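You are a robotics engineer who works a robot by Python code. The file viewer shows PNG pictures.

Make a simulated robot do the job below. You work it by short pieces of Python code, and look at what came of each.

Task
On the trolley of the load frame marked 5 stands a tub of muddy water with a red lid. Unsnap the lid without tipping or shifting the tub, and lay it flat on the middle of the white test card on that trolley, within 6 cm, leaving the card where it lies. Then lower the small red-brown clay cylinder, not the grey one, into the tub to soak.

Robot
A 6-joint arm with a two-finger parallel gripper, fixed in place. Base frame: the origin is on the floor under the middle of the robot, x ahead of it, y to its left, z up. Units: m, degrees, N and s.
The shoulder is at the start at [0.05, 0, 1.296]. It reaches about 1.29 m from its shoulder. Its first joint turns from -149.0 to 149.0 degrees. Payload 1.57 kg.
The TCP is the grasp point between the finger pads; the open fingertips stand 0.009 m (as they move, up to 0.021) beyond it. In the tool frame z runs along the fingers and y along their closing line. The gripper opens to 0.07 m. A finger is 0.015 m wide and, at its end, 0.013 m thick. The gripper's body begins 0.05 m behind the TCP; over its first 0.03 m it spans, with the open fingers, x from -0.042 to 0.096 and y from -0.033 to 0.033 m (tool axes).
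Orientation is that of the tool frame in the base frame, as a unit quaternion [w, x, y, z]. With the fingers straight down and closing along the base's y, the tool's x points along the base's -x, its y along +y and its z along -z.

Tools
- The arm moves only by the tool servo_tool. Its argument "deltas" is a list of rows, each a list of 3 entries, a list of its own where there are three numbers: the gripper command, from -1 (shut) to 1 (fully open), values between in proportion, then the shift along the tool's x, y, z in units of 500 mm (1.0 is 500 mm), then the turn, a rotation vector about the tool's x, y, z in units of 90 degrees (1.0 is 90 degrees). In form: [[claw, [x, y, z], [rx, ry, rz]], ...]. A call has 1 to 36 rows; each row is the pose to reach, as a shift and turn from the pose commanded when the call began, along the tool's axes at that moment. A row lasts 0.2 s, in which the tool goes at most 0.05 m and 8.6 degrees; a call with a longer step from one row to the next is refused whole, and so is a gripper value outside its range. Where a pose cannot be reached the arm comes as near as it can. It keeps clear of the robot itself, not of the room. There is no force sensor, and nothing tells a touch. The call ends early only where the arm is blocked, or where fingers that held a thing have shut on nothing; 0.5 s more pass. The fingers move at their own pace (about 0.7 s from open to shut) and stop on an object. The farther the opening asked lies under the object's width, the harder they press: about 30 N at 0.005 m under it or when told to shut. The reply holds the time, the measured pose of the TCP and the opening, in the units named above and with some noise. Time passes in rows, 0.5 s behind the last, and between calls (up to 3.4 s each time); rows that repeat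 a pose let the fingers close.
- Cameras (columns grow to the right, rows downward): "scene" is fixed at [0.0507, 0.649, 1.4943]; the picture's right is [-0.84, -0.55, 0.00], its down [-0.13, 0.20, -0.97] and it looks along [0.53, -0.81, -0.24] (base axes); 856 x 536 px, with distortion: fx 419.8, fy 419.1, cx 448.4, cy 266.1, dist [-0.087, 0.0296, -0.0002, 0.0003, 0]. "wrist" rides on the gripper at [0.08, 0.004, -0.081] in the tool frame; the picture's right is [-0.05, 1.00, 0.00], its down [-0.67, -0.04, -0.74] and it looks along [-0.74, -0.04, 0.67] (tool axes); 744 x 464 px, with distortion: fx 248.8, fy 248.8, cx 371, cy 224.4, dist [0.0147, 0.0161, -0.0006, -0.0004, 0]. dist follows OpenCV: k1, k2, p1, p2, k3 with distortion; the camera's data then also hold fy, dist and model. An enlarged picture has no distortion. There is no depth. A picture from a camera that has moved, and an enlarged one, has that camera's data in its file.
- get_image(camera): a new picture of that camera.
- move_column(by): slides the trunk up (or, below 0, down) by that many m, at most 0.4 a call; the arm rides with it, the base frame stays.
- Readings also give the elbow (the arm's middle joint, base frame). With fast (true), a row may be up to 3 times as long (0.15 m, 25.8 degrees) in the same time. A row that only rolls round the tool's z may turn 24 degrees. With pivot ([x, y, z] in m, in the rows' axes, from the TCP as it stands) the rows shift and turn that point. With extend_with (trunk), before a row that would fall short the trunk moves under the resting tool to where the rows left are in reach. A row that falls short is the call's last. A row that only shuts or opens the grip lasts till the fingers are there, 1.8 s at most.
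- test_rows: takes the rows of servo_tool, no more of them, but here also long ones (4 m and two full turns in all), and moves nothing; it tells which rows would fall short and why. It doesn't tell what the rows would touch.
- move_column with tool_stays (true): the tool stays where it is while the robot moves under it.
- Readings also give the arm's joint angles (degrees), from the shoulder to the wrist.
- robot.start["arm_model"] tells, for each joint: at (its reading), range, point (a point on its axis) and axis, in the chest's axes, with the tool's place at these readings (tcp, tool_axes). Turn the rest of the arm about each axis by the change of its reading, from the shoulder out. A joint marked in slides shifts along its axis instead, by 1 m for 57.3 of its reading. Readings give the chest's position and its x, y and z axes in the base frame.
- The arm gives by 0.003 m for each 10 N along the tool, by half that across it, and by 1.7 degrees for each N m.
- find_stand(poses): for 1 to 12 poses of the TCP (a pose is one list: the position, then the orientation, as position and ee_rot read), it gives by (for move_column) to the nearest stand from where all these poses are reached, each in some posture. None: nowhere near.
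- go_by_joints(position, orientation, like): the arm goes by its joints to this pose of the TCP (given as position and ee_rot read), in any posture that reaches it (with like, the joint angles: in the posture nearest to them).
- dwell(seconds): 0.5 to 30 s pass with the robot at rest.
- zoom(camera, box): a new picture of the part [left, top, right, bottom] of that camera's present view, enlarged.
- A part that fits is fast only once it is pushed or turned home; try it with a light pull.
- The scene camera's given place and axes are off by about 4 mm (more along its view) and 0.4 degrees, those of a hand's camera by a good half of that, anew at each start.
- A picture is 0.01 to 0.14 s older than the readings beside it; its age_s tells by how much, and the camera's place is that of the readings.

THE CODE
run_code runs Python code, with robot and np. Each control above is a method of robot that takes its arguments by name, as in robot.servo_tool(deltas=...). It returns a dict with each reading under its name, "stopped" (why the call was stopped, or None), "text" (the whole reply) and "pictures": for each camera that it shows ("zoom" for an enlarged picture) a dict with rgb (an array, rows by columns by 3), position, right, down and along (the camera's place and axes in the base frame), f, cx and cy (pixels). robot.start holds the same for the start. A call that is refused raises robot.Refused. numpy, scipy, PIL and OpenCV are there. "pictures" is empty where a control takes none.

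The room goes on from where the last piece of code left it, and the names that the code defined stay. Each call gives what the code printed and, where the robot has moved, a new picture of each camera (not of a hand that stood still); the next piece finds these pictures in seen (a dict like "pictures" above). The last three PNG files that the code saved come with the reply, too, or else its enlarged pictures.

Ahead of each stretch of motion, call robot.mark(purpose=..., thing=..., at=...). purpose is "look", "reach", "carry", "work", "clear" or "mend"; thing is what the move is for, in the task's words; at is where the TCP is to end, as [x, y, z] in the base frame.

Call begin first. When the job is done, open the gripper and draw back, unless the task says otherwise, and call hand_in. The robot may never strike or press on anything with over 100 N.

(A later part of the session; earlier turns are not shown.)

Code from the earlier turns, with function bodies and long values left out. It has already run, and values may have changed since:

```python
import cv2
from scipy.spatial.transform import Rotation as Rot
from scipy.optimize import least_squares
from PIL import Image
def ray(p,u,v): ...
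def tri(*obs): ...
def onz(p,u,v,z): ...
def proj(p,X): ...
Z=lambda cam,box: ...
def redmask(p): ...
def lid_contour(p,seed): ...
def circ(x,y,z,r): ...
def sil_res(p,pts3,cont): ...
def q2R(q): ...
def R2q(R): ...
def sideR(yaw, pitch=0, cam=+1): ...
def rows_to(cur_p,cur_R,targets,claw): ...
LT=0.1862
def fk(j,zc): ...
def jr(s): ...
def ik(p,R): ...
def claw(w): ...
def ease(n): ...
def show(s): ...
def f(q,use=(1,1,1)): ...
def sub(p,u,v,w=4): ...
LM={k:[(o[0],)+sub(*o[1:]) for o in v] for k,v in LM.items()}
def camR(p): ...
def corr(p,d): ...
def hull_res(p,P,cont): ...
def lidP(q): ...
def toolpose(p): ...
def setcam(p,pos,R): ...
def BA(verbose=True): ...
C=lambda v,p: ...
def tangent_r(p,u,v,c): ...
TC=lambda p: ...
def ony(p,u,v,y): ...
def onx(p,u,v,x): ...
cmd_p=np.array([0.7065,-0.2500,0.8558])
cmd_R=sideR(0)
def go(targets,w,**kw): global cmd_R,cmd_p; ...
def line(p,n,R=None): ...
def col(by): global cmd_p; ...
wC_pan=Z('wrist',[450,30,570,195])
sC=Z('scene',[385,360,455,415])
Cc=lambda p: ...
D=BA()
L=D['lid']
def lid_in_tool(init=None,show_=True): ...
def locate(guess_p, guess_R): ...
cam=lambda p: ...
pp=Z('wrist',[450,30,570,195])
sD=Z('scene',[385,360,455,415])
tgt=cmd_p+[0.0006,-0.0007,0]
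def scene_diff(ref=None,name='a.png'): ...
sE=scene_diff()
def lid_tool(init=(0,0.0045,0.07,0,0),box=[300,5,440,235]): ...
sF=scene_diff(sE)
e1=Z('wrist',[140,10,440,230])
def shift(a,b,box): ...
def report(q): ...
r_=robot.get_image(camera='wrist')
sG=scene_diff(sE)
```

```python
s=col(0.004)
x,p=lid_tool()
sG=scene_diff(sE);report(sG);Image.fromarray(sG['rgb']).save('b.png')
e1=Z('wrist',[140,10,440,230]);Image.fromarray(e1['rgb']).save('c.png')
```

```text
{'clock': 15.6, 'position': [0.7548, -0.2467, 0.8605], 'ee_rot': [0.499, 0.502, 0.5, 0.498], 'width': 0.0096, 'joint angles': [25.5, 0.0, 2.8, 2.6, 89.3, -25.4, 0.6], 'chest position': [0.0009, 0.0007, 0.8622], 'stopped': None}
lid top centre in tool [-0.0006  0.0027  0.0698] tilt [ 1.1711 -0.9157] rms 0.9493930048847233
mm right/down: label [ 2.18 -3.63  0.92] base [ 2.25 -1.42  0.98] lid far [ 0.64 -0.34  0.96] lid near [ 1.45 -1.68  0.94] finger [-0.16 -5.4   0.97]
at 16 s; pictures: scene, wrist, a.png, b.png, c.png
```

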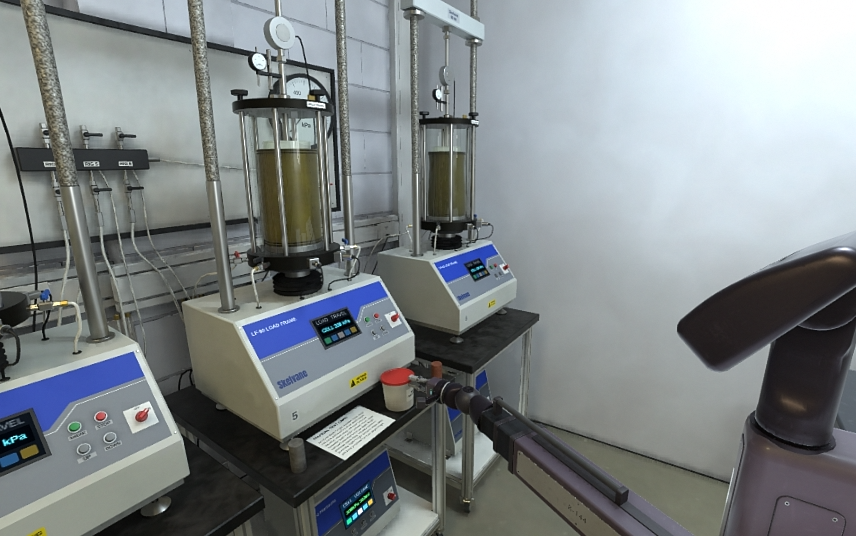

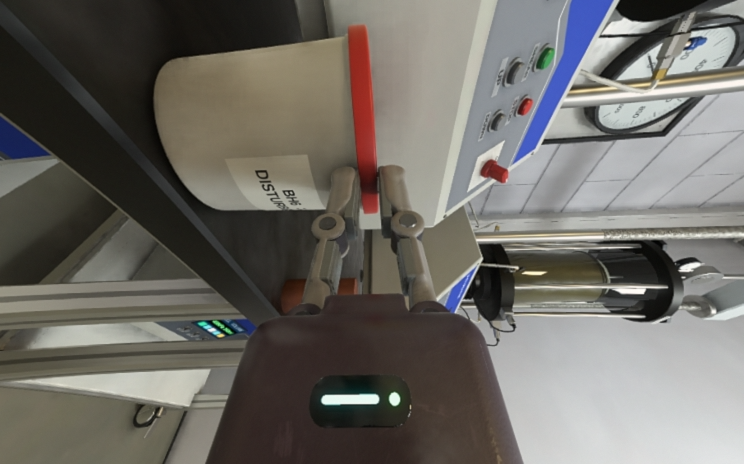

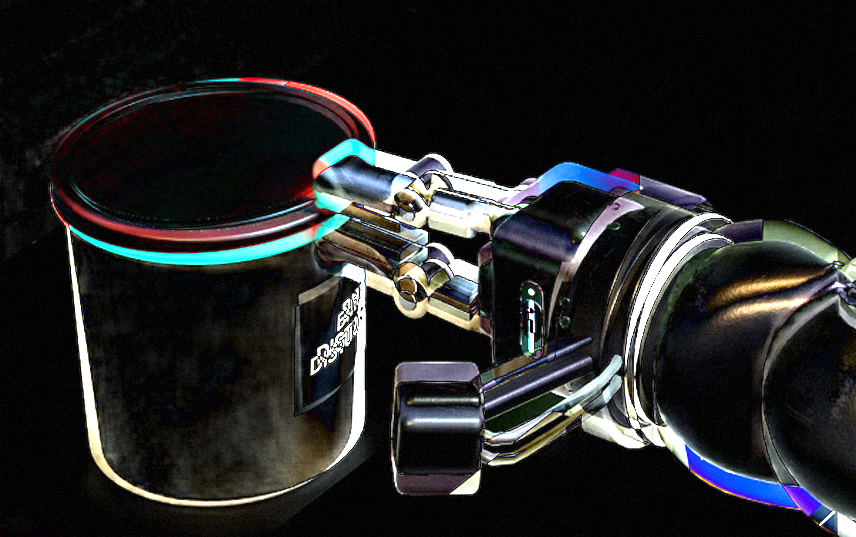

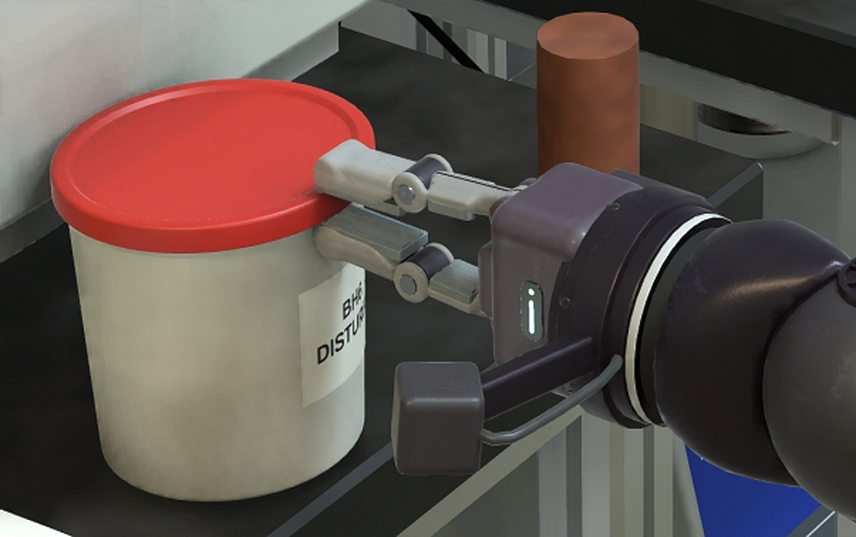

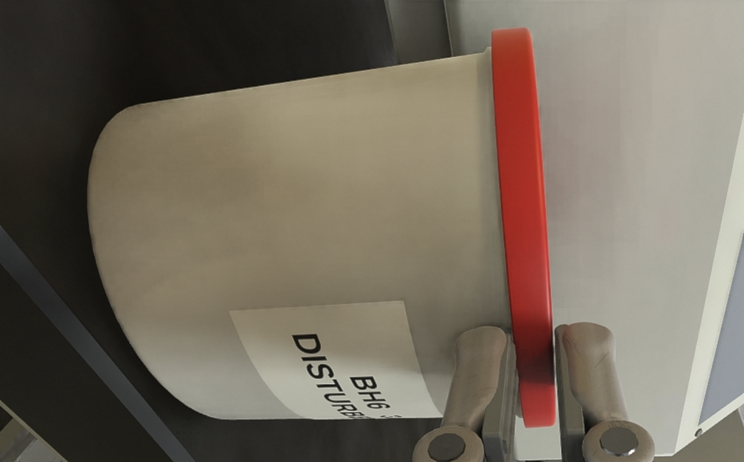

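```python
PAN=['UP_BL','UP_BR','DN_BL','DN_BR','SW_BL','SW_TL','SW_BR']
def track(a,b,pts,win=31):
    A=cv2.cvtColor(a['rgb'],cv2.COLOR_RGB2GRAY);B=cv2.cvtColor(b['rgb'],cv2.COLOR_RGB2GRAY)
    q,ok,err=cv2.calcOpticalFlowPyrLK(A,B,np.array(pts,np.float32).reshape(-1,1,2),None,winSize=(win,win),maxLevel=4)
    return q[:,0]
pG=Z('wrist',[450,30,570,195])
src=[[o for o in LM[n] if o[0]=='C'][0][2:] for n in PAN]
far=[(706,232),(625,243),(680,280),(500,312),(650,225),(690,415)]
cc=C('C',wC_pan)
X=[D['L'][n] for n in PAN]+[(lambda o,d:o+d*(1.5-o[0])/d[0])(*ray(cc,*uv)) for uv in far]
def handpose(q):
    uv=track(wC_pan,q,src+far)
    p0_,R0_=D['T']['C']
    cam=lambda x:setcam(q,p0_+x[:3]+(Rot.from_rotvec(x[3:])*R0_).apply(D['ht']),Rot.from_rotvec(x[3:])*R0_*D['hR'])
    r=least_squares(lambda x:(proj(cam(x),np.array(X))-uv).ravel(),np.zeros(6),x_scale=0.001,loss='soft_l1')
    print(p0_+r.x[:3],np.degrees(r.x[3:]),np.std(r.fun))
handpose(pp);handpose(pG)
print('scale',(np.array([0.77,-0.247,0.856])-sE['position'])@sE['along']/sE['f'])
for q in (sD,sF,sG):
    print(np.round(track(sE,q,[(403,209),(406,297),(530,330),(440,430),(680,260),(800,270),(840,300),(320,365),(297,412),(297,308)],25)-np.array([(403,209),(406,297),(530,330),(440,430),(680,260),(800,270),(840,300),(320,365),(297,412),(297,308)]),1).tolist())
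e1=Z('wrist',[325,155,415,225]);e2=Z('wrist',[315,15,395,60]);e3=Z('wrist',[130,40,260,220])
for n,p in (('a',e1),('b',e2),('c',e3)): Image.fromarray(p['rgb']).save(n+'.png')
```

```text
[ 0.7539 -0.2464  0.8553] [ 0.0258 -0.0087  0.0539] 1.944226483253178
[ 0.7546 -0.2476  0.8613] [0.0787 0.4291 0.0713] 1.516538935402853
scale 0.00031776026773357494
[[-0.7, -7.2], [-0.1, 13.7], [-0.0, 3.3], [-0.3, 3.4], [-0.2, 2.6], [0.6, 3.0], [-0.4, 2.6], [-0.0, -0.0], [0.0, -0.2], [0.1, 0.5]]
[[-1.5, -3.7], [-1.1, -3.6], [-1.1, -4.5], [-1.4, -4.9], [-1.7, -5.3], [-2.3, -5.6], [-2.2, -5.8], [-0.2, -2.0], [0.2, -1.7], [-0.8, -2.2]]
[[-0.3, -16.8], [0.5, -15.9], [0.4, -18.5], [-0.2, -20.5], [-0.5, -20.6], [-0.5, -21.3], [-1.6, -21.5], [6.7, -10.9], [3.3, -6.2], [3.0, -12.3]]
at 16 s; pictures: a.png, b.png, c.png
```

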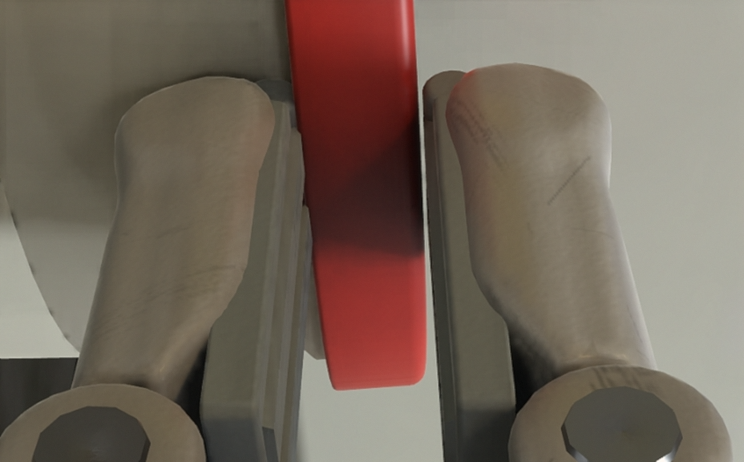

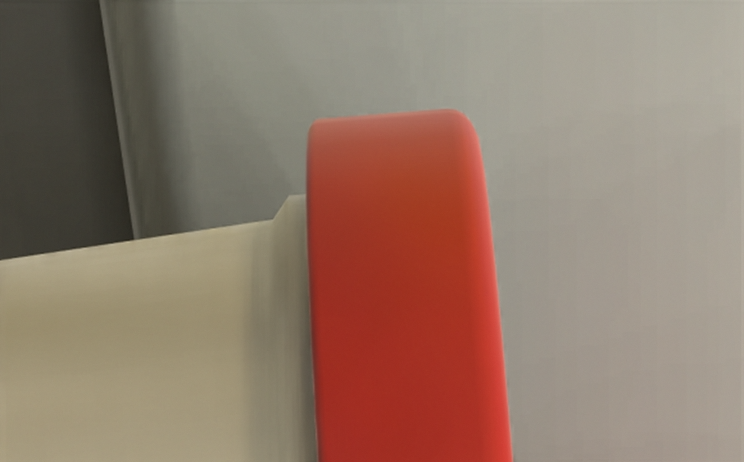

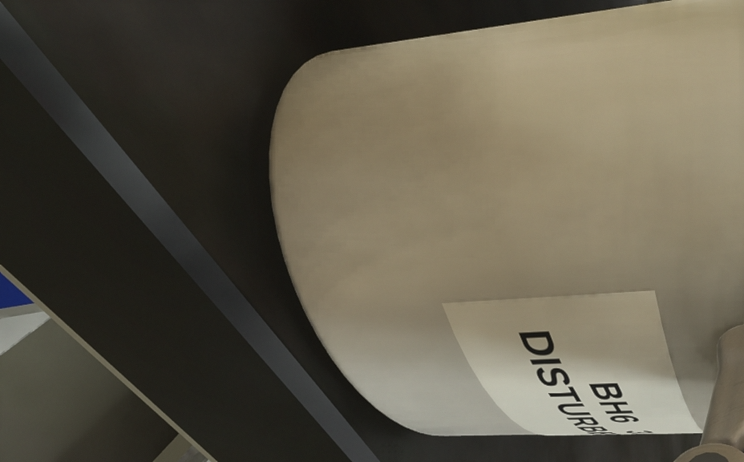

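```python
pf=TC(e1);print(e1['f'])
print('lower pad near/far',onx(pf,296,92,0.0075),onx(pf,302,135,0.0045),onx(pf,309,208,-0.003),onx(pf,313,240,-0.0075))
print('upper pad near/far',onx(pf,423,90,0.0075),onx(pf,425,215,-0.0075))
def onzt(p,u,v,z):
    o,d=ray(p,u,v);return o+d*(z-o[2])/d[2]
print(proj(pf,[[0,0.0045,0.018],[0,-0.0045,0.018],[0,-0.0045,0.021]]))
def edge_scan(p,row,lo,hi):
    m=redmask(p)[row,lo:hi];xs=np.where(m)[0];return xs.min()+lo,xs.max()+lo
for row in (20,60,100,130,280,330,370): print(row,edge_scan(e1,row,250,460))
zz=Z('wrist',[350,160,395,218])
a=zz['rgb'].astype(float);a=np.clip((a/255)**0.55*255,0,255).astype(np.uint8)
Image.fromarray(a[:,200:540]).resize((340*3,462*3),Image.BICUBIC).save('a.png')
zz2=Z('wrist',[335,20,400,170]);a=zz2['rgb'].astype(float);a=np.clip((a/255)**0.7*255,0,255).astype(np.uint8)
Image.fromarray(a[:,250:500]).resize((250*3,462*3),Image.BICUBIC).save('b.png')
```

```text
1644.7
lower pad near/far [ 0.0075 -0.0048  0.0187] [ 0.0045 -0.0046  0.0175] [-0.003  -0.0047  0.0182] [-0.0075 -0.0048  0.0196]
upper pad near/far [0.0075 0.0045 0.0183] [-0.0075  0.0042  0.0221]
[[426.4116 173.8618]
 [308.6325 178.9055]
 [309.7118 154.4076]]
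20 (np.int64(287), np.int64(413))
60 (np.int64(292), np.int64(415))
100 (np.int64(299), np.int64(413))
130 (np.int64(304), np.int64(395))
280 (np.int64(315), np.int64(423))
330 (np.int64(322), np.int64(425))
370 (np.int64(329), np.int64(423))
at 16 s; pictures: a.png, b.png
```

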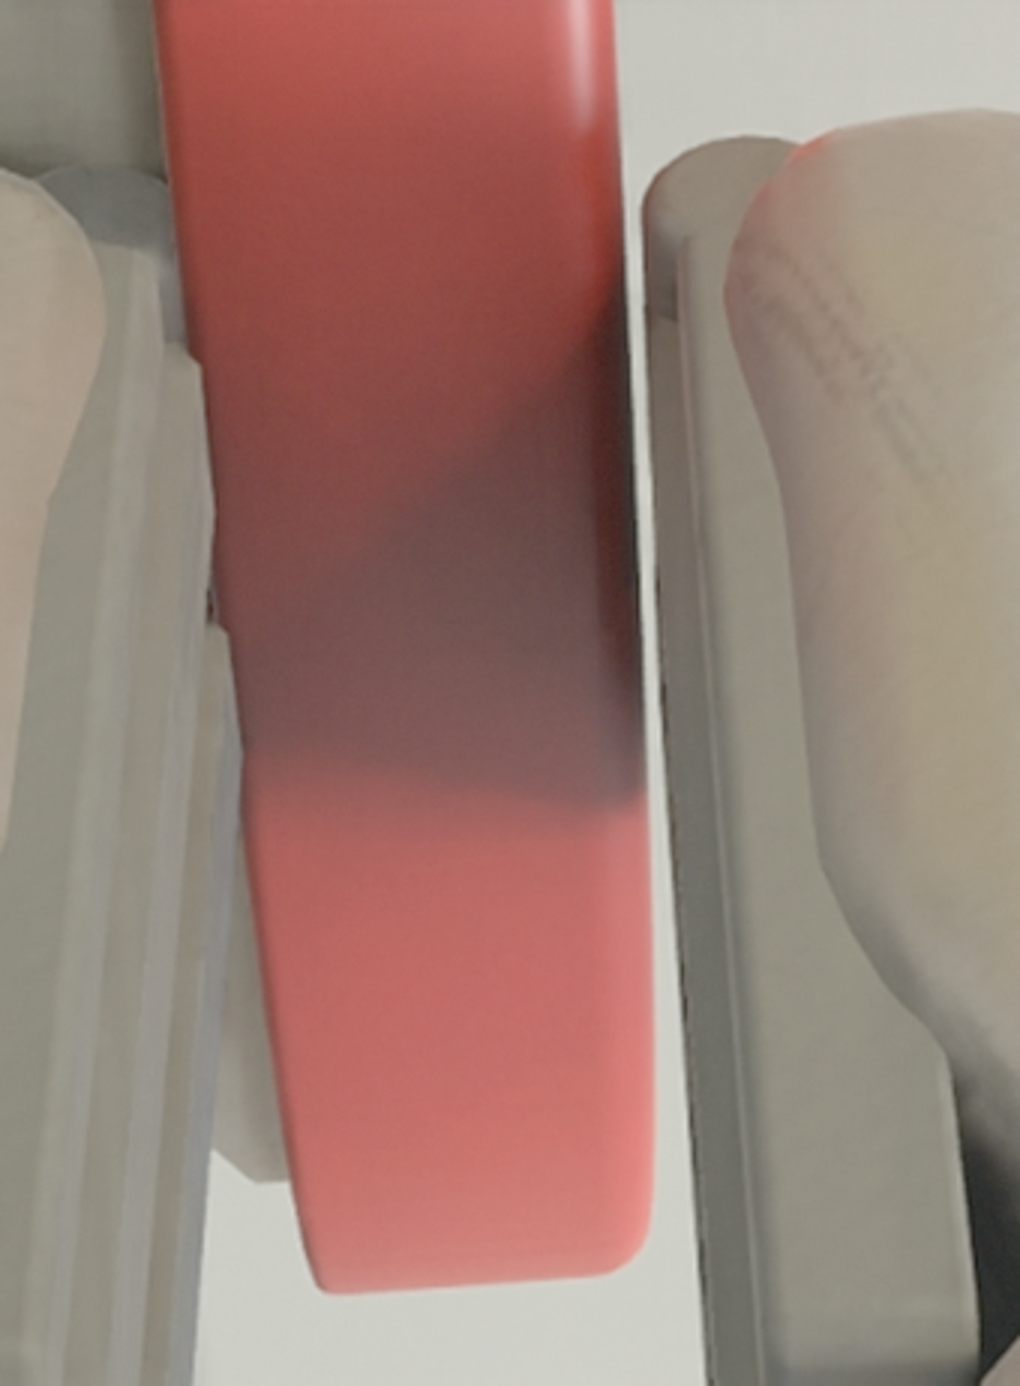

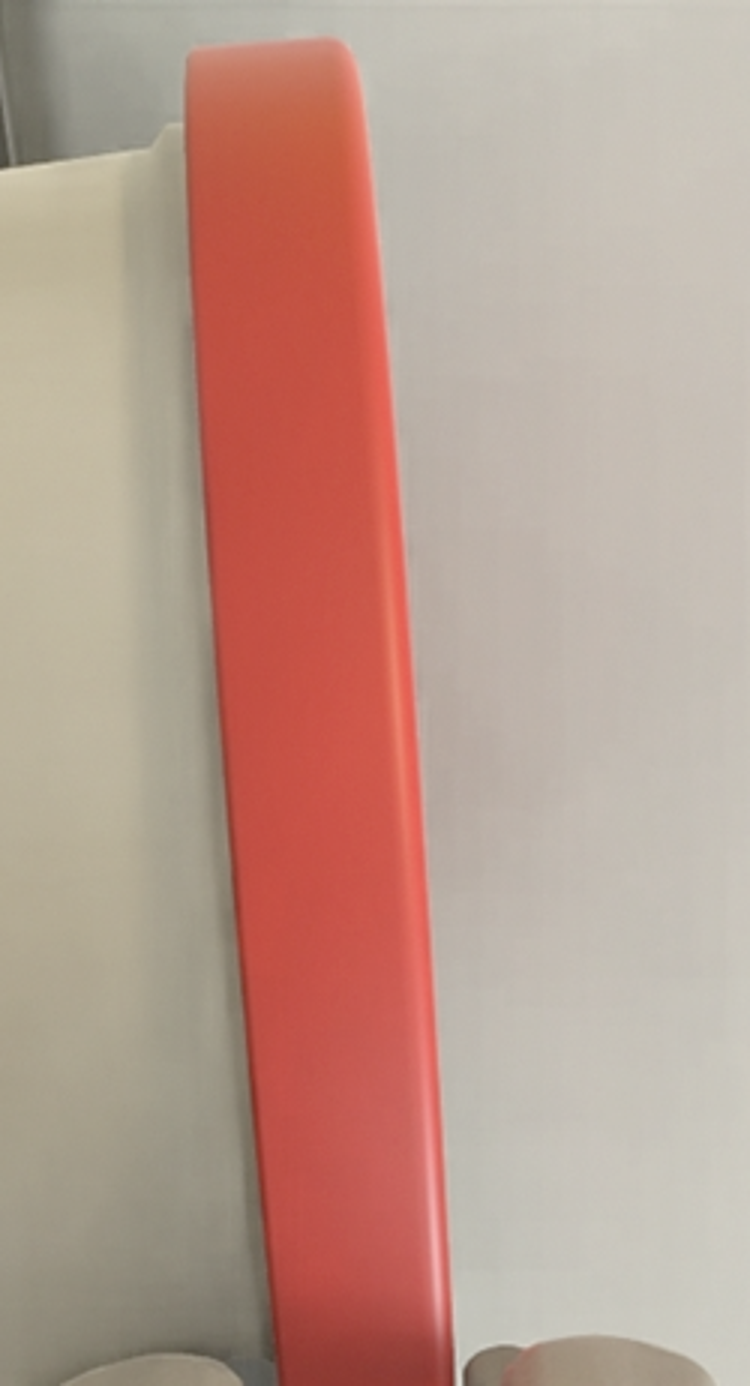

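```python
pitch=0.0
def pitch_to(p1,n,dx=0,dy=0,yaw=0):
    global pitch
    w=cmd_p-cmd_R.apply([0,0,LT]);out=[]
    for t in np.arange(1,n+1)/n:
        R=sideR(yaw,pitch+(p1-pitch)*t);out.append((w+np.array([dx,dy,0])*t+R.apply([0,0,LT]),R))
    pitch=p1;return out
def look():
    x,p=lid_tool()
    q=scene_diff(sE);report(q);Image.fromarray(q['rgb']).save('b.png')
    e=Z('wrist',[140,10,440,230]);Image.fromarray(e['rgb']).save('c.png')
    try: handpose(Z('wrist',[450,30,570,195]))
    except Exception as ex: print(ex)
    return q
s=go(pitch_to(-0.8,1),0.0)
sH=look()
```

```text
{'clock': 16.3, 'position': [0.7537, -0.2472, 0.8632], 'ee_rot': [0.503, 0.497, 0.5, 0.5], 'width': 0.0096, 'joint angles': [25.5, 0.0, 2.8, 2.6, 90.6, -25.4, -0.6], 'chest position': [0.0008, 0.0007, 0.862], 'stopped': None}
lid top centre in tool [-0.0006  0.0024  0.07  ] tilt [ 1.6999 -1.6433] rms 1.668135331115759
mm right/down: label [ 2.89 -4.99  0.9 ] base [ 3.11 -1.95  0.96] lid far [ 0.86 -0.34  0.93] lid near [ 1.84 -2.22  0.9 ] finger [-0.06 -6.55  0.98]
[ 0.7544 -0.2474  0.863 ] [-0.0285 -0.1326  0.0353] 1.924628511149978
at 16 s; pictures: scene, wrist, a.png, b.png, c.png
```

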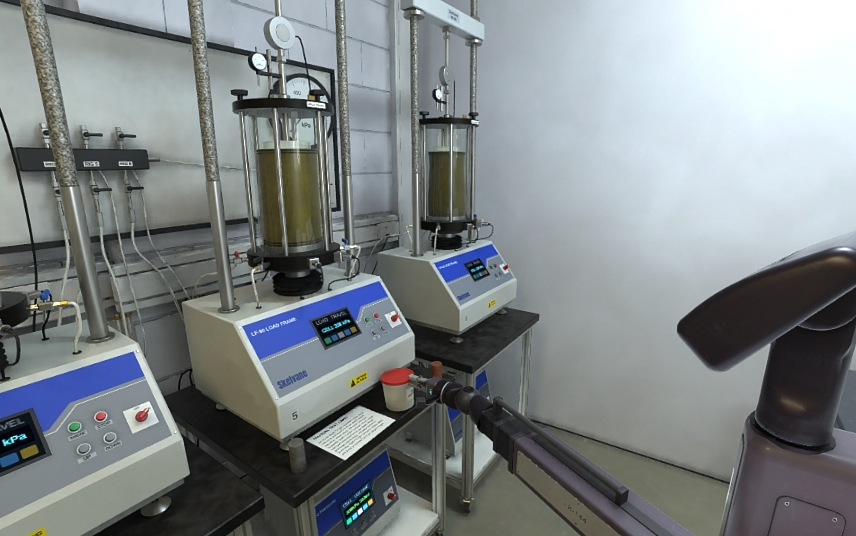

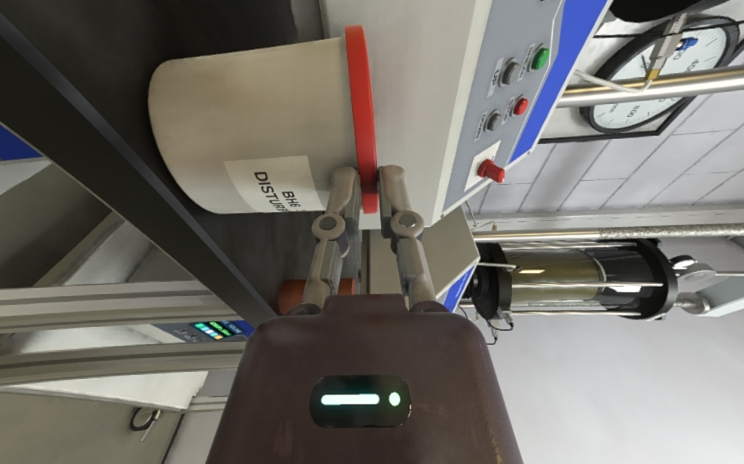

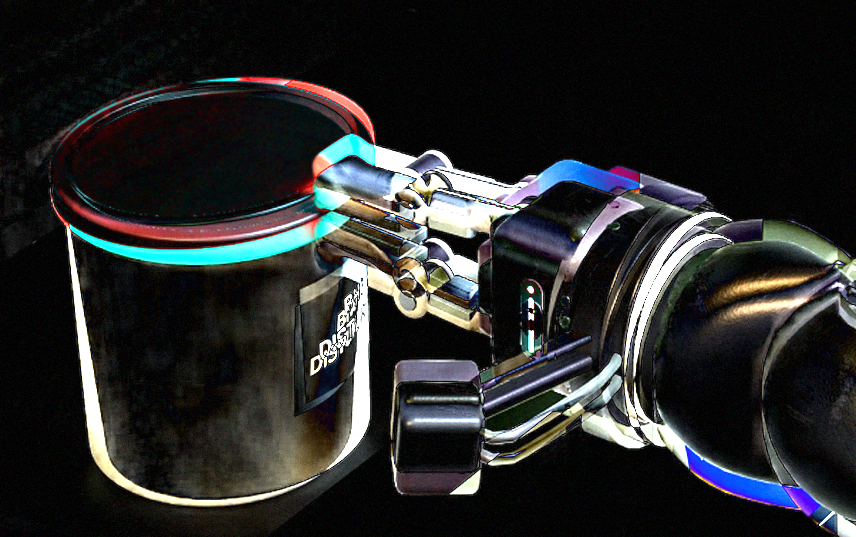

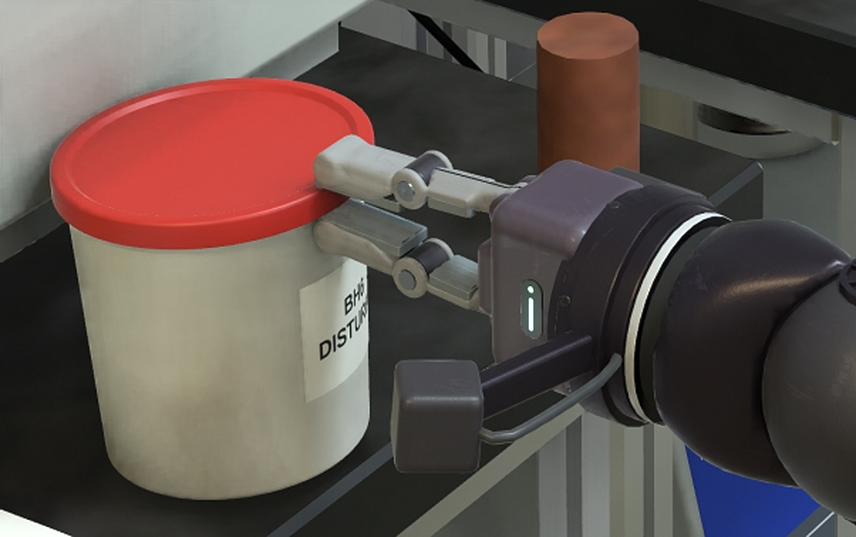

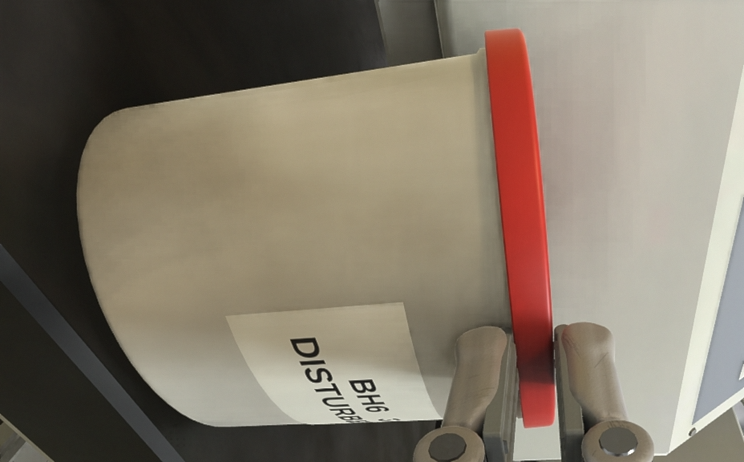

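```python
s=col(-0.008)
q=Z('scene',[385,360,455,415]);report(q);handpose(Z('wrist',[450,30,570,195]))
s=go(pitch_to(-2.8,2),0.0)
sI=look()
```

```text
{'clock': 16.9, 'position': [0.7532, -0.2462, 0.8596], 'ee_rot': [0.505, 0.495, 0.495, 0.504], 'width': 0.0096, 'joint angles': [25.5, 0.0, 2.8, 2.5, 92.6, -25.4, -2.4], 'chest position': [-0.0004, 0.0003, 0.8557], 'stopped': None}
mm right/down: label [ 2.64 -2.18  0.95] base [ 2.85 -0.66  0.98] lid far [ 1.35 -0.18  0.97] lid near [ 1.57 -1.15  0.98] finger [ 1.43 -2.59  0.97]
[ 0.7529 -0.2475  0.859 ] [-0.0969 -1.004  -0.0392] 1.2245812964196945
{'clock': 17.6, 'position': [0.7536, -0.2471, 0.8605], 'ee_rot': [0.509, 0.491, 0.49, 0.509], 'width': 0.0096, 'joint angles': [25.5, 0.0, 2.8, 2.6, 95.2, -25.4, -4.7], 'chest position': [0.0007, 0.0007, 0.8546], 'stopped': None}
lid top centre in tool [-0.0006  0.0021  0.0702] tilt [ 1.9915 -1.9542] rms 1.911659959112263
mm right/down: label [ 2.02 -3.51  0.93] base [ 2.37 -1.55  0.98] lid far [ 0.67 -0.49  0.96] lid near [ 1.58 -1.58  0.95] finger [ 0.59 -3.6   0.96]
[ 0.7539 -0.2475  0.8605] [ 0.0146 -2.045  -0.1203] 1.8698585848247549
at 18 s; pictures: scene, wrist, a.png, b.png, c.png
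```

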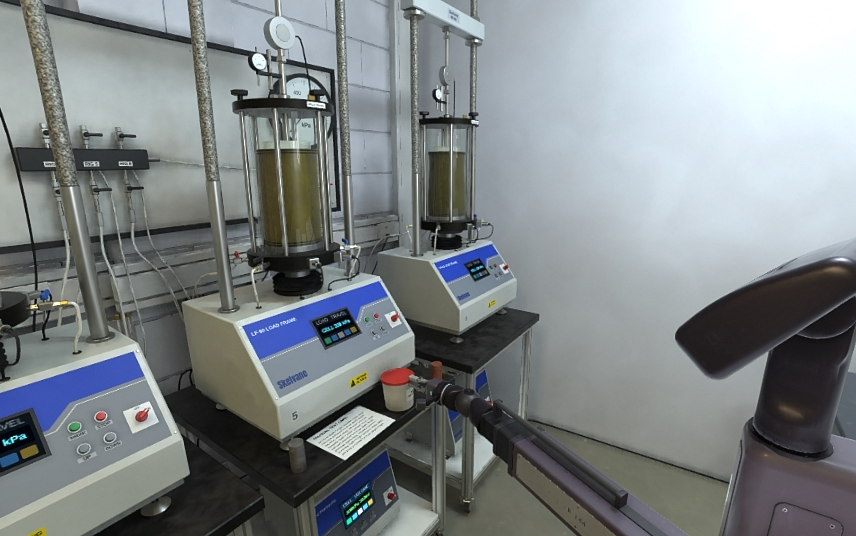

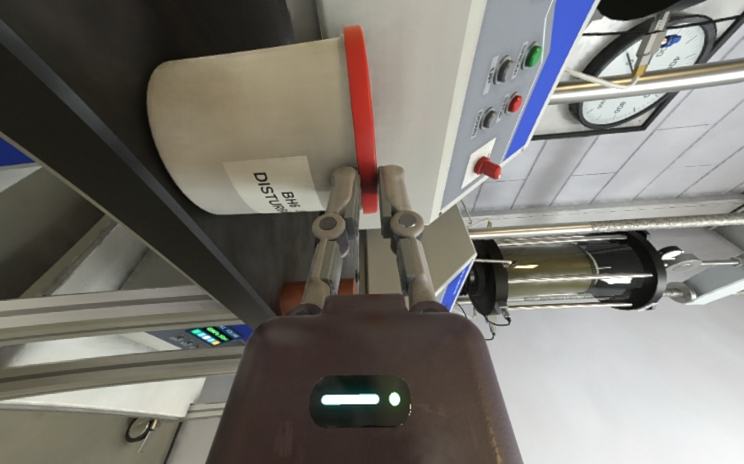

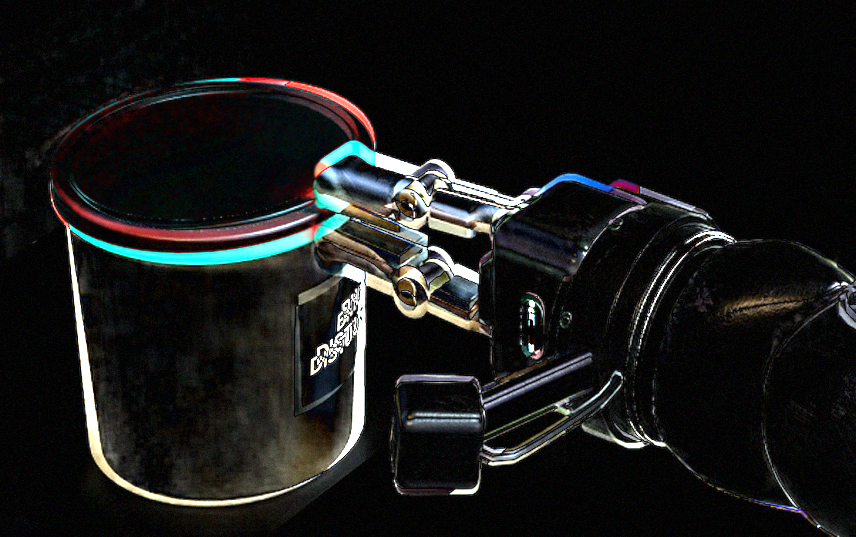

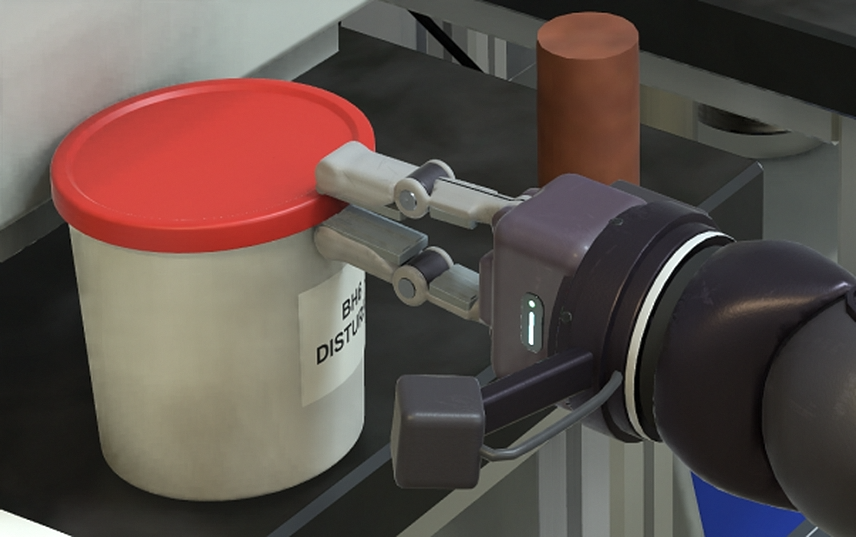

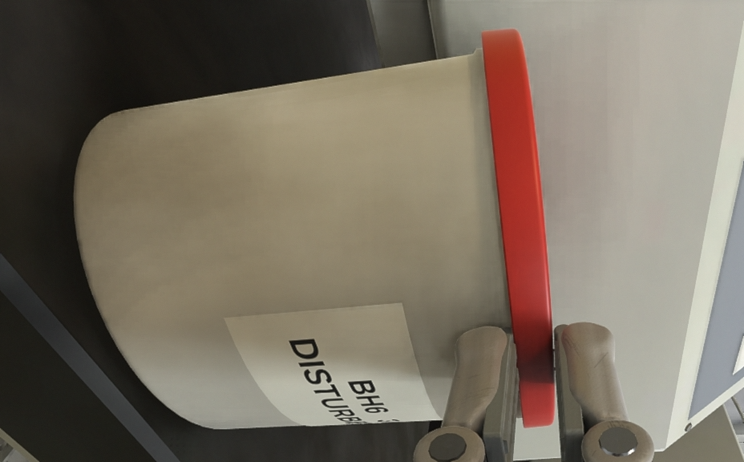

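```python
s=go(pitch_to(-3.6,1),0.0)
sJ=look()
```

```text
{'clock': 18.3, 'position': [0.7524, -0.2484, 0.8633], 'ee_rot': [0.512, 0.489, 0.489, 0.509], 'width': 0.0096, 'joint angles': [25.6, 0.0, 2.7, 2.5, 95.8, -25.5, -5.4], 'chest position': [0.0, 0.0003, 0.8555], 'stopped': None}
lid top centre in tool [-0.0007  0.0015  0.0704] tilt [ 2.3595 -2.8543] rms 2.496072198873694
mm right/down: label [ 4.83 -5.83  0.88] base [ 5.25 -2.52  0.96] lid far [ 2.56 -0.68  0.93] lid near [ 3.59 -2.9   0.91] finger [ 2.11 -5.96  0.93]
[ 0.7746 -0.2628  0.8711] [-0.65   -2.6948 -0.1863] 19.692947885338757
at 18 s; pictures: scene, wrist, a.png, b.png, c.png
```

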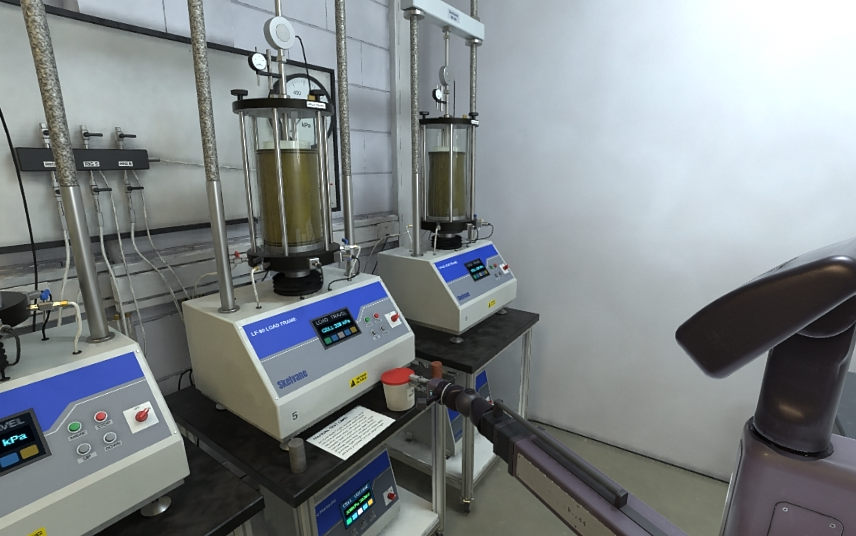

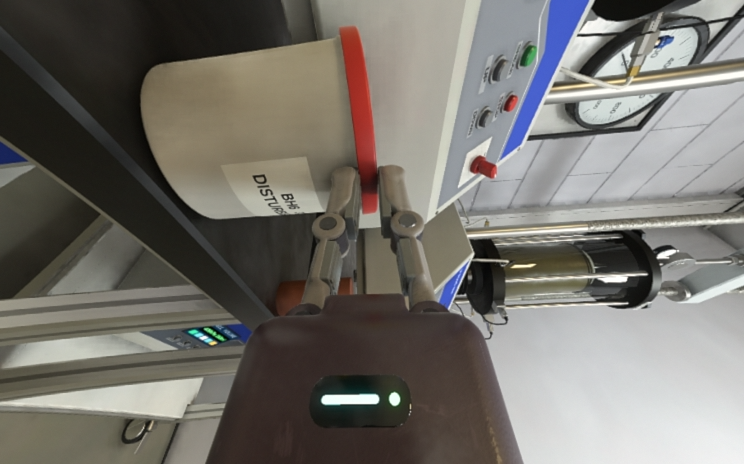

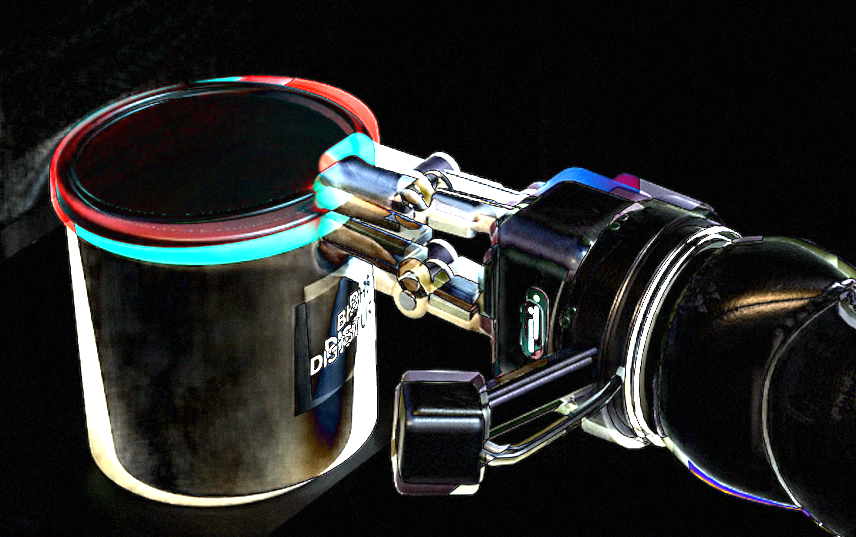

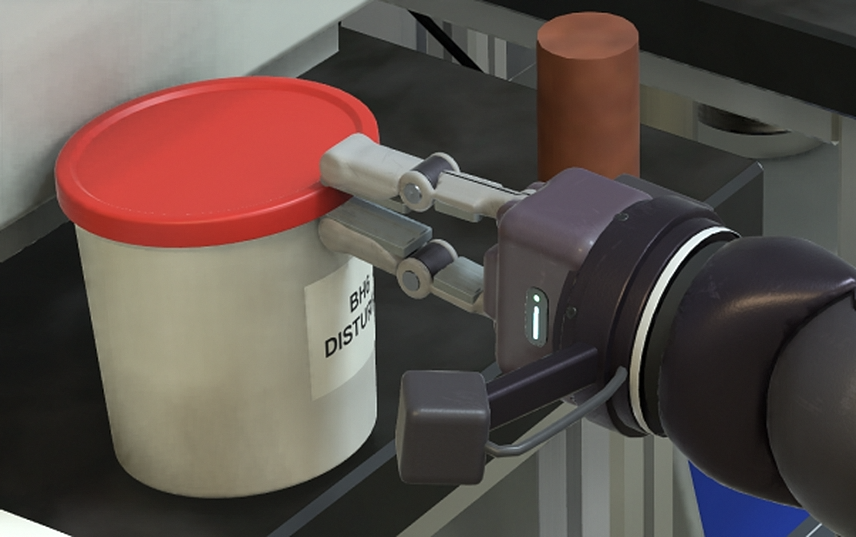

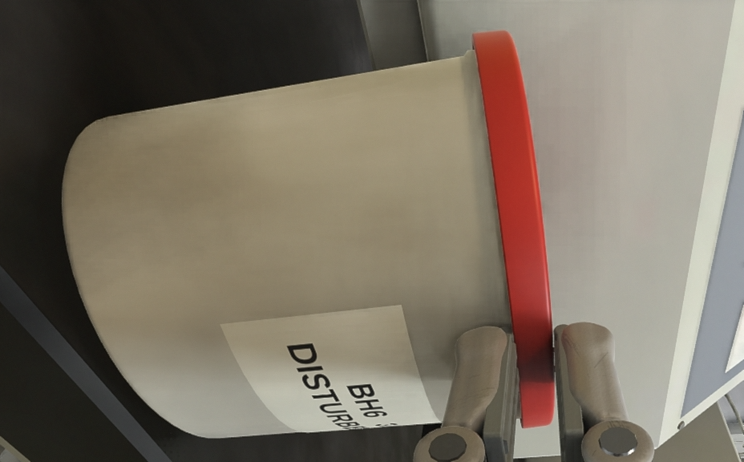

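```python
def Kof(p): return np.array([[p['f'],0,p['cx']],[0,p['f'],p['cy']],[0,0,1]])
def wcam(p,tp,tR): return setcam(p,tp+tR.apply(D['ht']),tR*D['hR'])
def handpose2(gp,gR):
    q=Z('wrist',[430,25,570,200])
    init=proj(wcam(q,gp,gR),np.array(X))
    H=cv2.findHomography(np.array(src+far,float),init)[0]
    A=cv2.warpPerspective(wC_pan['rgb'],H,(q['rgb'].shape[1],q['rgb'].shape[0]))
    p0_=cv2.perspectiveTransform(np.array(src+far,float)[None],H)[0]
    uv=track({'rgb':A},q,p0_,21)
    r=least_squares(lambda x:np.concatenate([(proj(wcam(q,gp+x[:3],Rot.from_rotvec(x[3:])*gR),np.array(X))-uv).ravel()/0.3,x[:3]/0.001]),np.zeros(6),x_scale=0.001,loss='cauchy')
    tp,tR=gp+r.x[:3],Rot.from_rotvec(r.x[3:])*gR
    print('hand',tp,(tR*D['T']['C'][1].inv()).as_rotvec(degrees=True),'med res',np.median(np.abs(r.fun)))
    return tp,tR
def rawcont(p):
    m=redmask(p);m=cv2.morphologyEx(m,cv2.MORPH_CLOSE,np.ones((21,5),np.uint8))
    n,l,stt,cen=cv2.connectedComponentsWithStats(m);k=1+np.argmax(stt[1:,4])
    c=max(cv2.findContours((l==k).astype(np.uint8),cv2.RETR_EXTERNAL,cv2.CHAIN_APPROX_NONE)[0],key=len)
    h=cv2.convexHull(c);c=c[::4,0].astype(float)
    return np.array([x for x in c if cv2.pointPolygonTest(h,(x[0],x[1]),True)<1.5])
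def lidpose(tp,tR,init=None,sbox=[385,360,455,415],wbox=[290,5,450,235]):
    qs=C('S',Z('scene',sbox));qw=wcam(Z('wrist',wbox),tp,tR)
    a,b=rawcont(qs),rawcont(qw);P0=lidP([0,0,0,L[3],L[4]])
    def f(x):
        P=Rot.from_rotvec([x[3],x[4],0]).apply(P0)+x[:3]
        return np.concatenate([hull_res(qs,P,a),hull_res(qw,P,b)])
    r=least_squares(f,np.r_[L[:3],0,0] if init is None else init,x_scale=0.001,loss='soft_l1')
    R=Rot.from_rotvec([r.x[3],r.x[4],0])
    foot=R.apply(circ(0,0,-(L[2]-0.7595),0.043))+r.x[:3]
    print('lid',r.x[:3],'d',(r.x[:3]-L[:3])*1000,'tilt',np.degrees(r.x[3:]),'res',np.median(np.abs(r.fun)),'foot low mm',(foot[:,2].min()-0.7595)*1000,'foot shift',(foot.mean(0)[:2]-L[:2])*1000)
    return r.x
def state(s):
    tp,tR=handpose2(np.array(s['position']),q2R(s['ee_rot']));return tp,tR,lidpose(tp,tR)
tp,tR,lx=state(s)
e1=Z('wrist',[325,155,415,225]);e2=Z('wrist',[305,15,385,60])
for n,p in (('a',e1),('b',e2)): Image.fromarray(p['rgb']).save(n+'.png')
```

```text
hand [ 0.7528 -0.2482  0.8631] [-0.1956 -2.3567 -0.1038] med res 50.784191936767044
lid [ 0.8219 -0.2493  0.8632] d [-0.6475 -1.883   3.0279] tilt [-0.0016  5.068 ] res 0.43359890894799946 foot low mm -0.37696489073513195 foot shift [-9.5439 -1.8857]
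at 18 s; pictures: a.png, b.png
```

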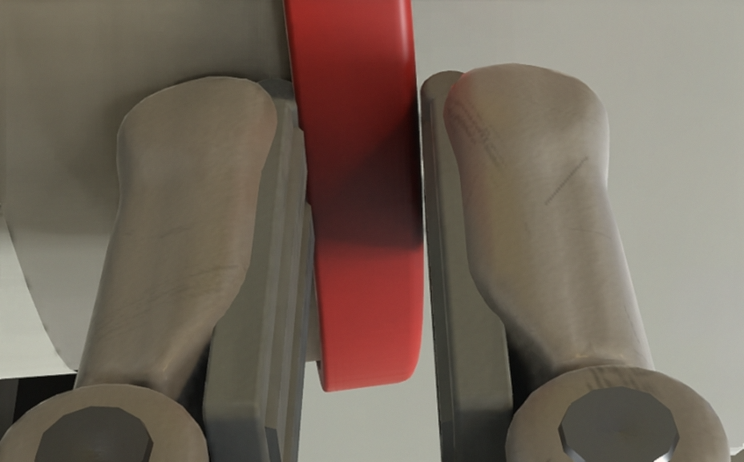

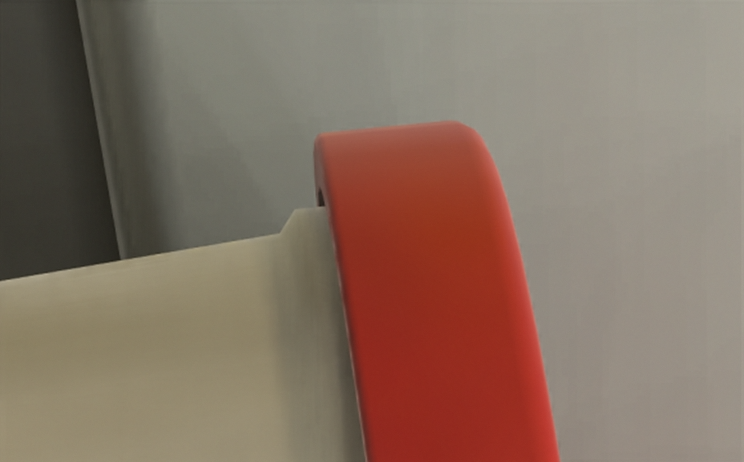

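```python
def wall(qq):
    g=cv2.GaussianBlur(cv2.cvtColor(qq['rgb'],cv2.COLOR_RGB2GRAY).astype(float),(3,3),0)
    rows_=np.arange(270,425,3);xs=[]
    for y in rows_:
        d=np.diff(g[y,40:150]);k=d.argmax();xs.append(40+k+0.5+0.5*(d[k-1]-d[k+1])/(d[k-1]-2*d[k]+d[k+1]))
    return np.polyfit(rows_-450,xs,1)
w0=wall(sE)
def wallrep(qq,n=''):
    a=wall(qq)-w0
    print(n,'foot shift (mm, toward robot)',round(a[1]*0.335/0.79,1),'top',round((a[1]-250*a[0])*0.33/0.79,1),'lean',round(np.degrees(a[0]*0.89/0.79),2))
for n,qq in (('F',sF),('G',sG),('H',sH),('q',q),('I',sI),('J',sJ)): wallrep(qq,n)
```

```text
F foot shift (mm, toward robot) 0.3 top -0.4 lean 0.39
G foot shift (mm, toward robot) 5.0 top 0.5 lean 2.76
H foot shift (mm, toward robot) 7.1 top 0.5 lean 4.01
q foot shift (mm, toward robot) 5.0 top 1.6 lean 2.02
I foot shift (mm, toward robot) 4.9 top 0.5 lean 2.67
J foot shift (mm, toward robot) 10.4 top 2.7 lean 4.65
at 18 s; pictures: none, as the robot has not moved
```

```python
robot.mark(purpose='mend',thing='tub (stand it flat again)',at=[0.755,-0.247,0.8558])
s=go(pitch_to(0.0,4,dx=0.002,dy=0.001),0.0)
sK=scene_diff(sE);wallrep(sK);report(sK);Image.fromarray(sK['rgb']).save('b.png')
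x,p=lid_tool();handpose(Z('wrist',[450,30,570,195]))
e=Z('wrist',[140,10,440,230]);Image.fromarray(e['rgb']).save('c.png')
```

```text
{'clock': 19.7, 'position': [0.7523, -0.2461, 0.856], 'ee_rot': [0.5, 0.499, 0.499, 0.501], 'width': 0.0096, 'joint angles': [25.4, 0.0, 2.8, 2.6, 90.5, -25.5, -0.4], 'chest position': [-0.0008, -0.0003, 0.8543], 'stopped': None}
 foot shift (mm, toward robot) -0.6 top -0.6 lean 0.02
mm right/down: label [-0.7  -0.01  0.96] base [-0.51 -0.12  1.  ] lid far [-0.47  0.01  0.99] lid near [-0.32  0.02  1.  ] finger [0.31 0.44 0.98]
lid top centre in tool [-0.0012  0.0036  0.0709] tilt [ 0.2253 -0.003 ] rms 0.4231893561697034
[ 0.7531 -0.2466  0.8561] [ 0.1244 -0.1639  0.1614] 2.381035207996101
at 20 s; pictures: scene, wrist, a.png, b.png, c.png
```

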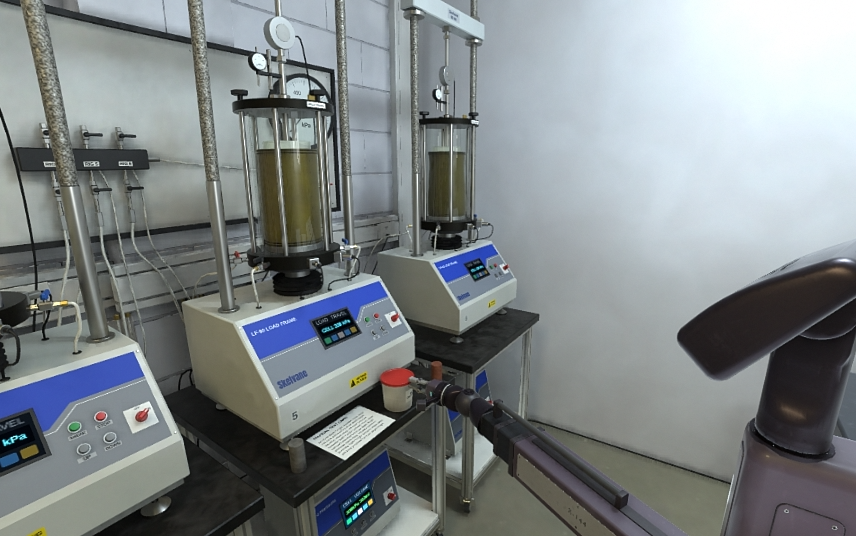

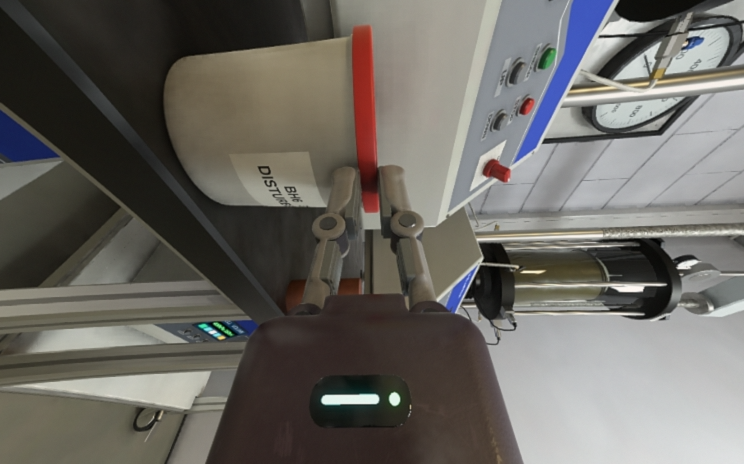

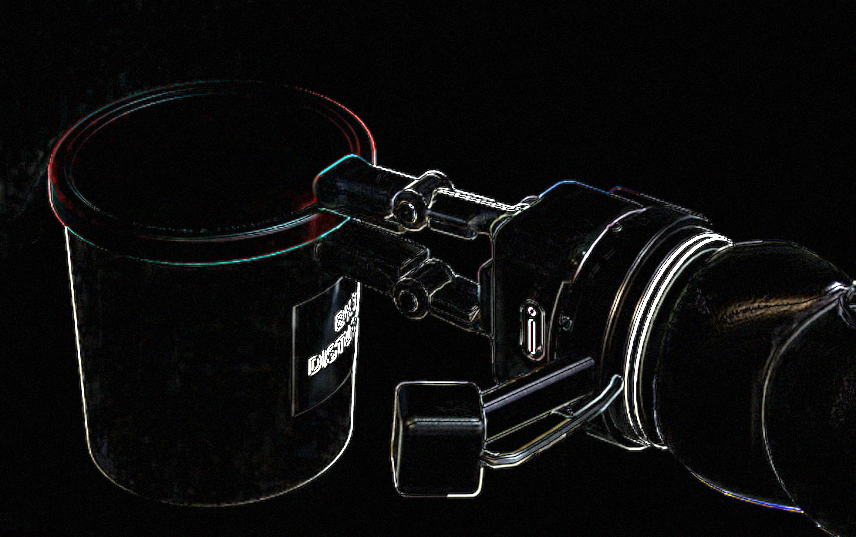

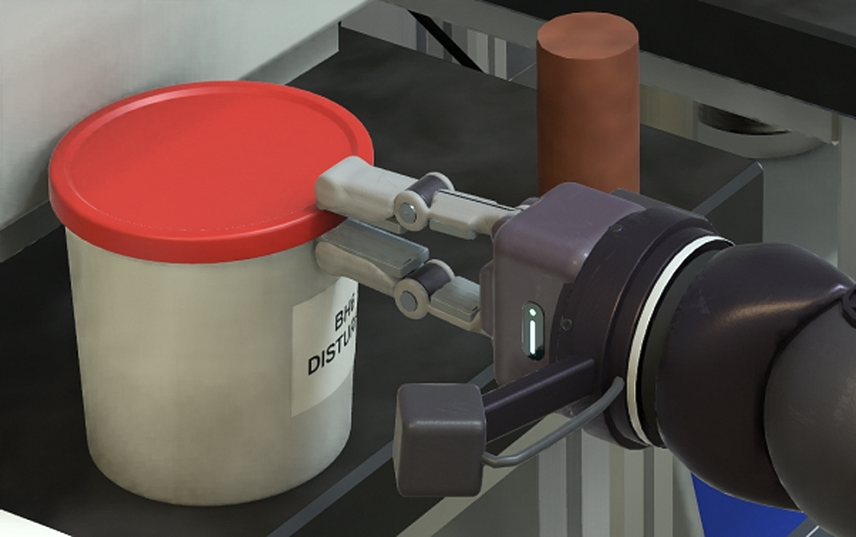

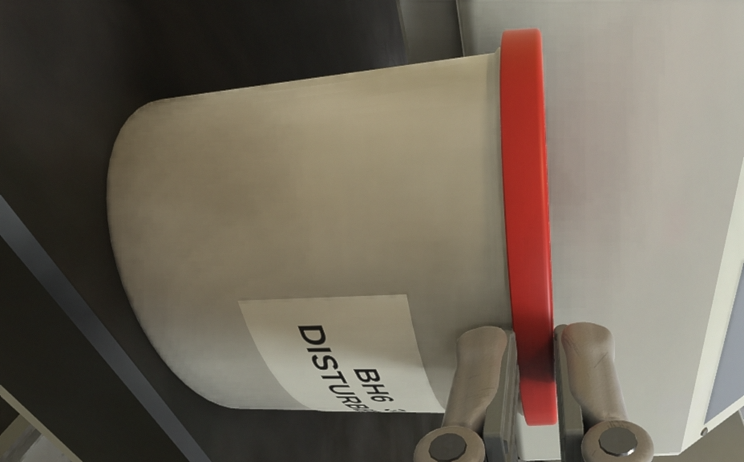

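```python
robot.mark(purpose='work',thing='red lid of the tub (unsnap)',at=[0.7555,-0.245,0.8595])
s=go([(cmd_p,cmd_R),(cmd_p+[0.0005,0.0018,0],cmd_R)],[0.018,0.018])
s=col(0.0033)
def look():
    q=scene_diff(sE);wallrep(q);report(q);Image.fromarray(q['rgb']).save('b.png')
    x,p=lid_tool()
    e=Z('wrist',[300,140,440,230]);Image.fromarray(e['rgb']).save('c.png')
    return q
sL=look();handpose(Z('wrist',[450,30,570,195]))
```

```text
{'clock': 20.4, 'position': [0.7546, -0.2459, 0.8549], 'ee_rot': [0.499, 0.5, 0.499, 0.501], 'width': 0.0178, 'joint angles': [25.3, 0.0, 2.8, 2.6, 90.1, -25.3, -0.1], 'chest position': [-0.0008, -0.0002, 0.8543], 'stopped': None}
{'clock': 21.0, 'position': [0.7547, -0.2442, 0.8578], 'ee_rot': [0.501, 0.499, 0.498, 0.502], 'width': 0.0181, 'joint angles': [25.2, 0.0, 2.8, 2.6, 90.6, -25.2, -0.5], 'chest position': [-0.0003, -0.0007, 0.8573], 'stopped': None}
 foot shift (mm, toward robot) -0.9 top -0.9 lean 0.01
mm right/down: label [-1.06  0.22  0.95] base [-0.73 -0.01  1.  ] lid far [-0.68  0.07  0.99] lid near [-0.55 -0.06  0.92] finger [-2.28 -5.46  0.92]
lid top centre in tool [-0.0026  0.0016  0.0695] tilt [ 0.1532 -0.0902] rms 0.4022273093707754
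[ 0.7554 -0.2452  0.8583] [ 0.1071 -0.1792  0.0858] 1.9097336257134196
at 21 s; pictures: scene, wrist, a.png, b.png, c.png
```

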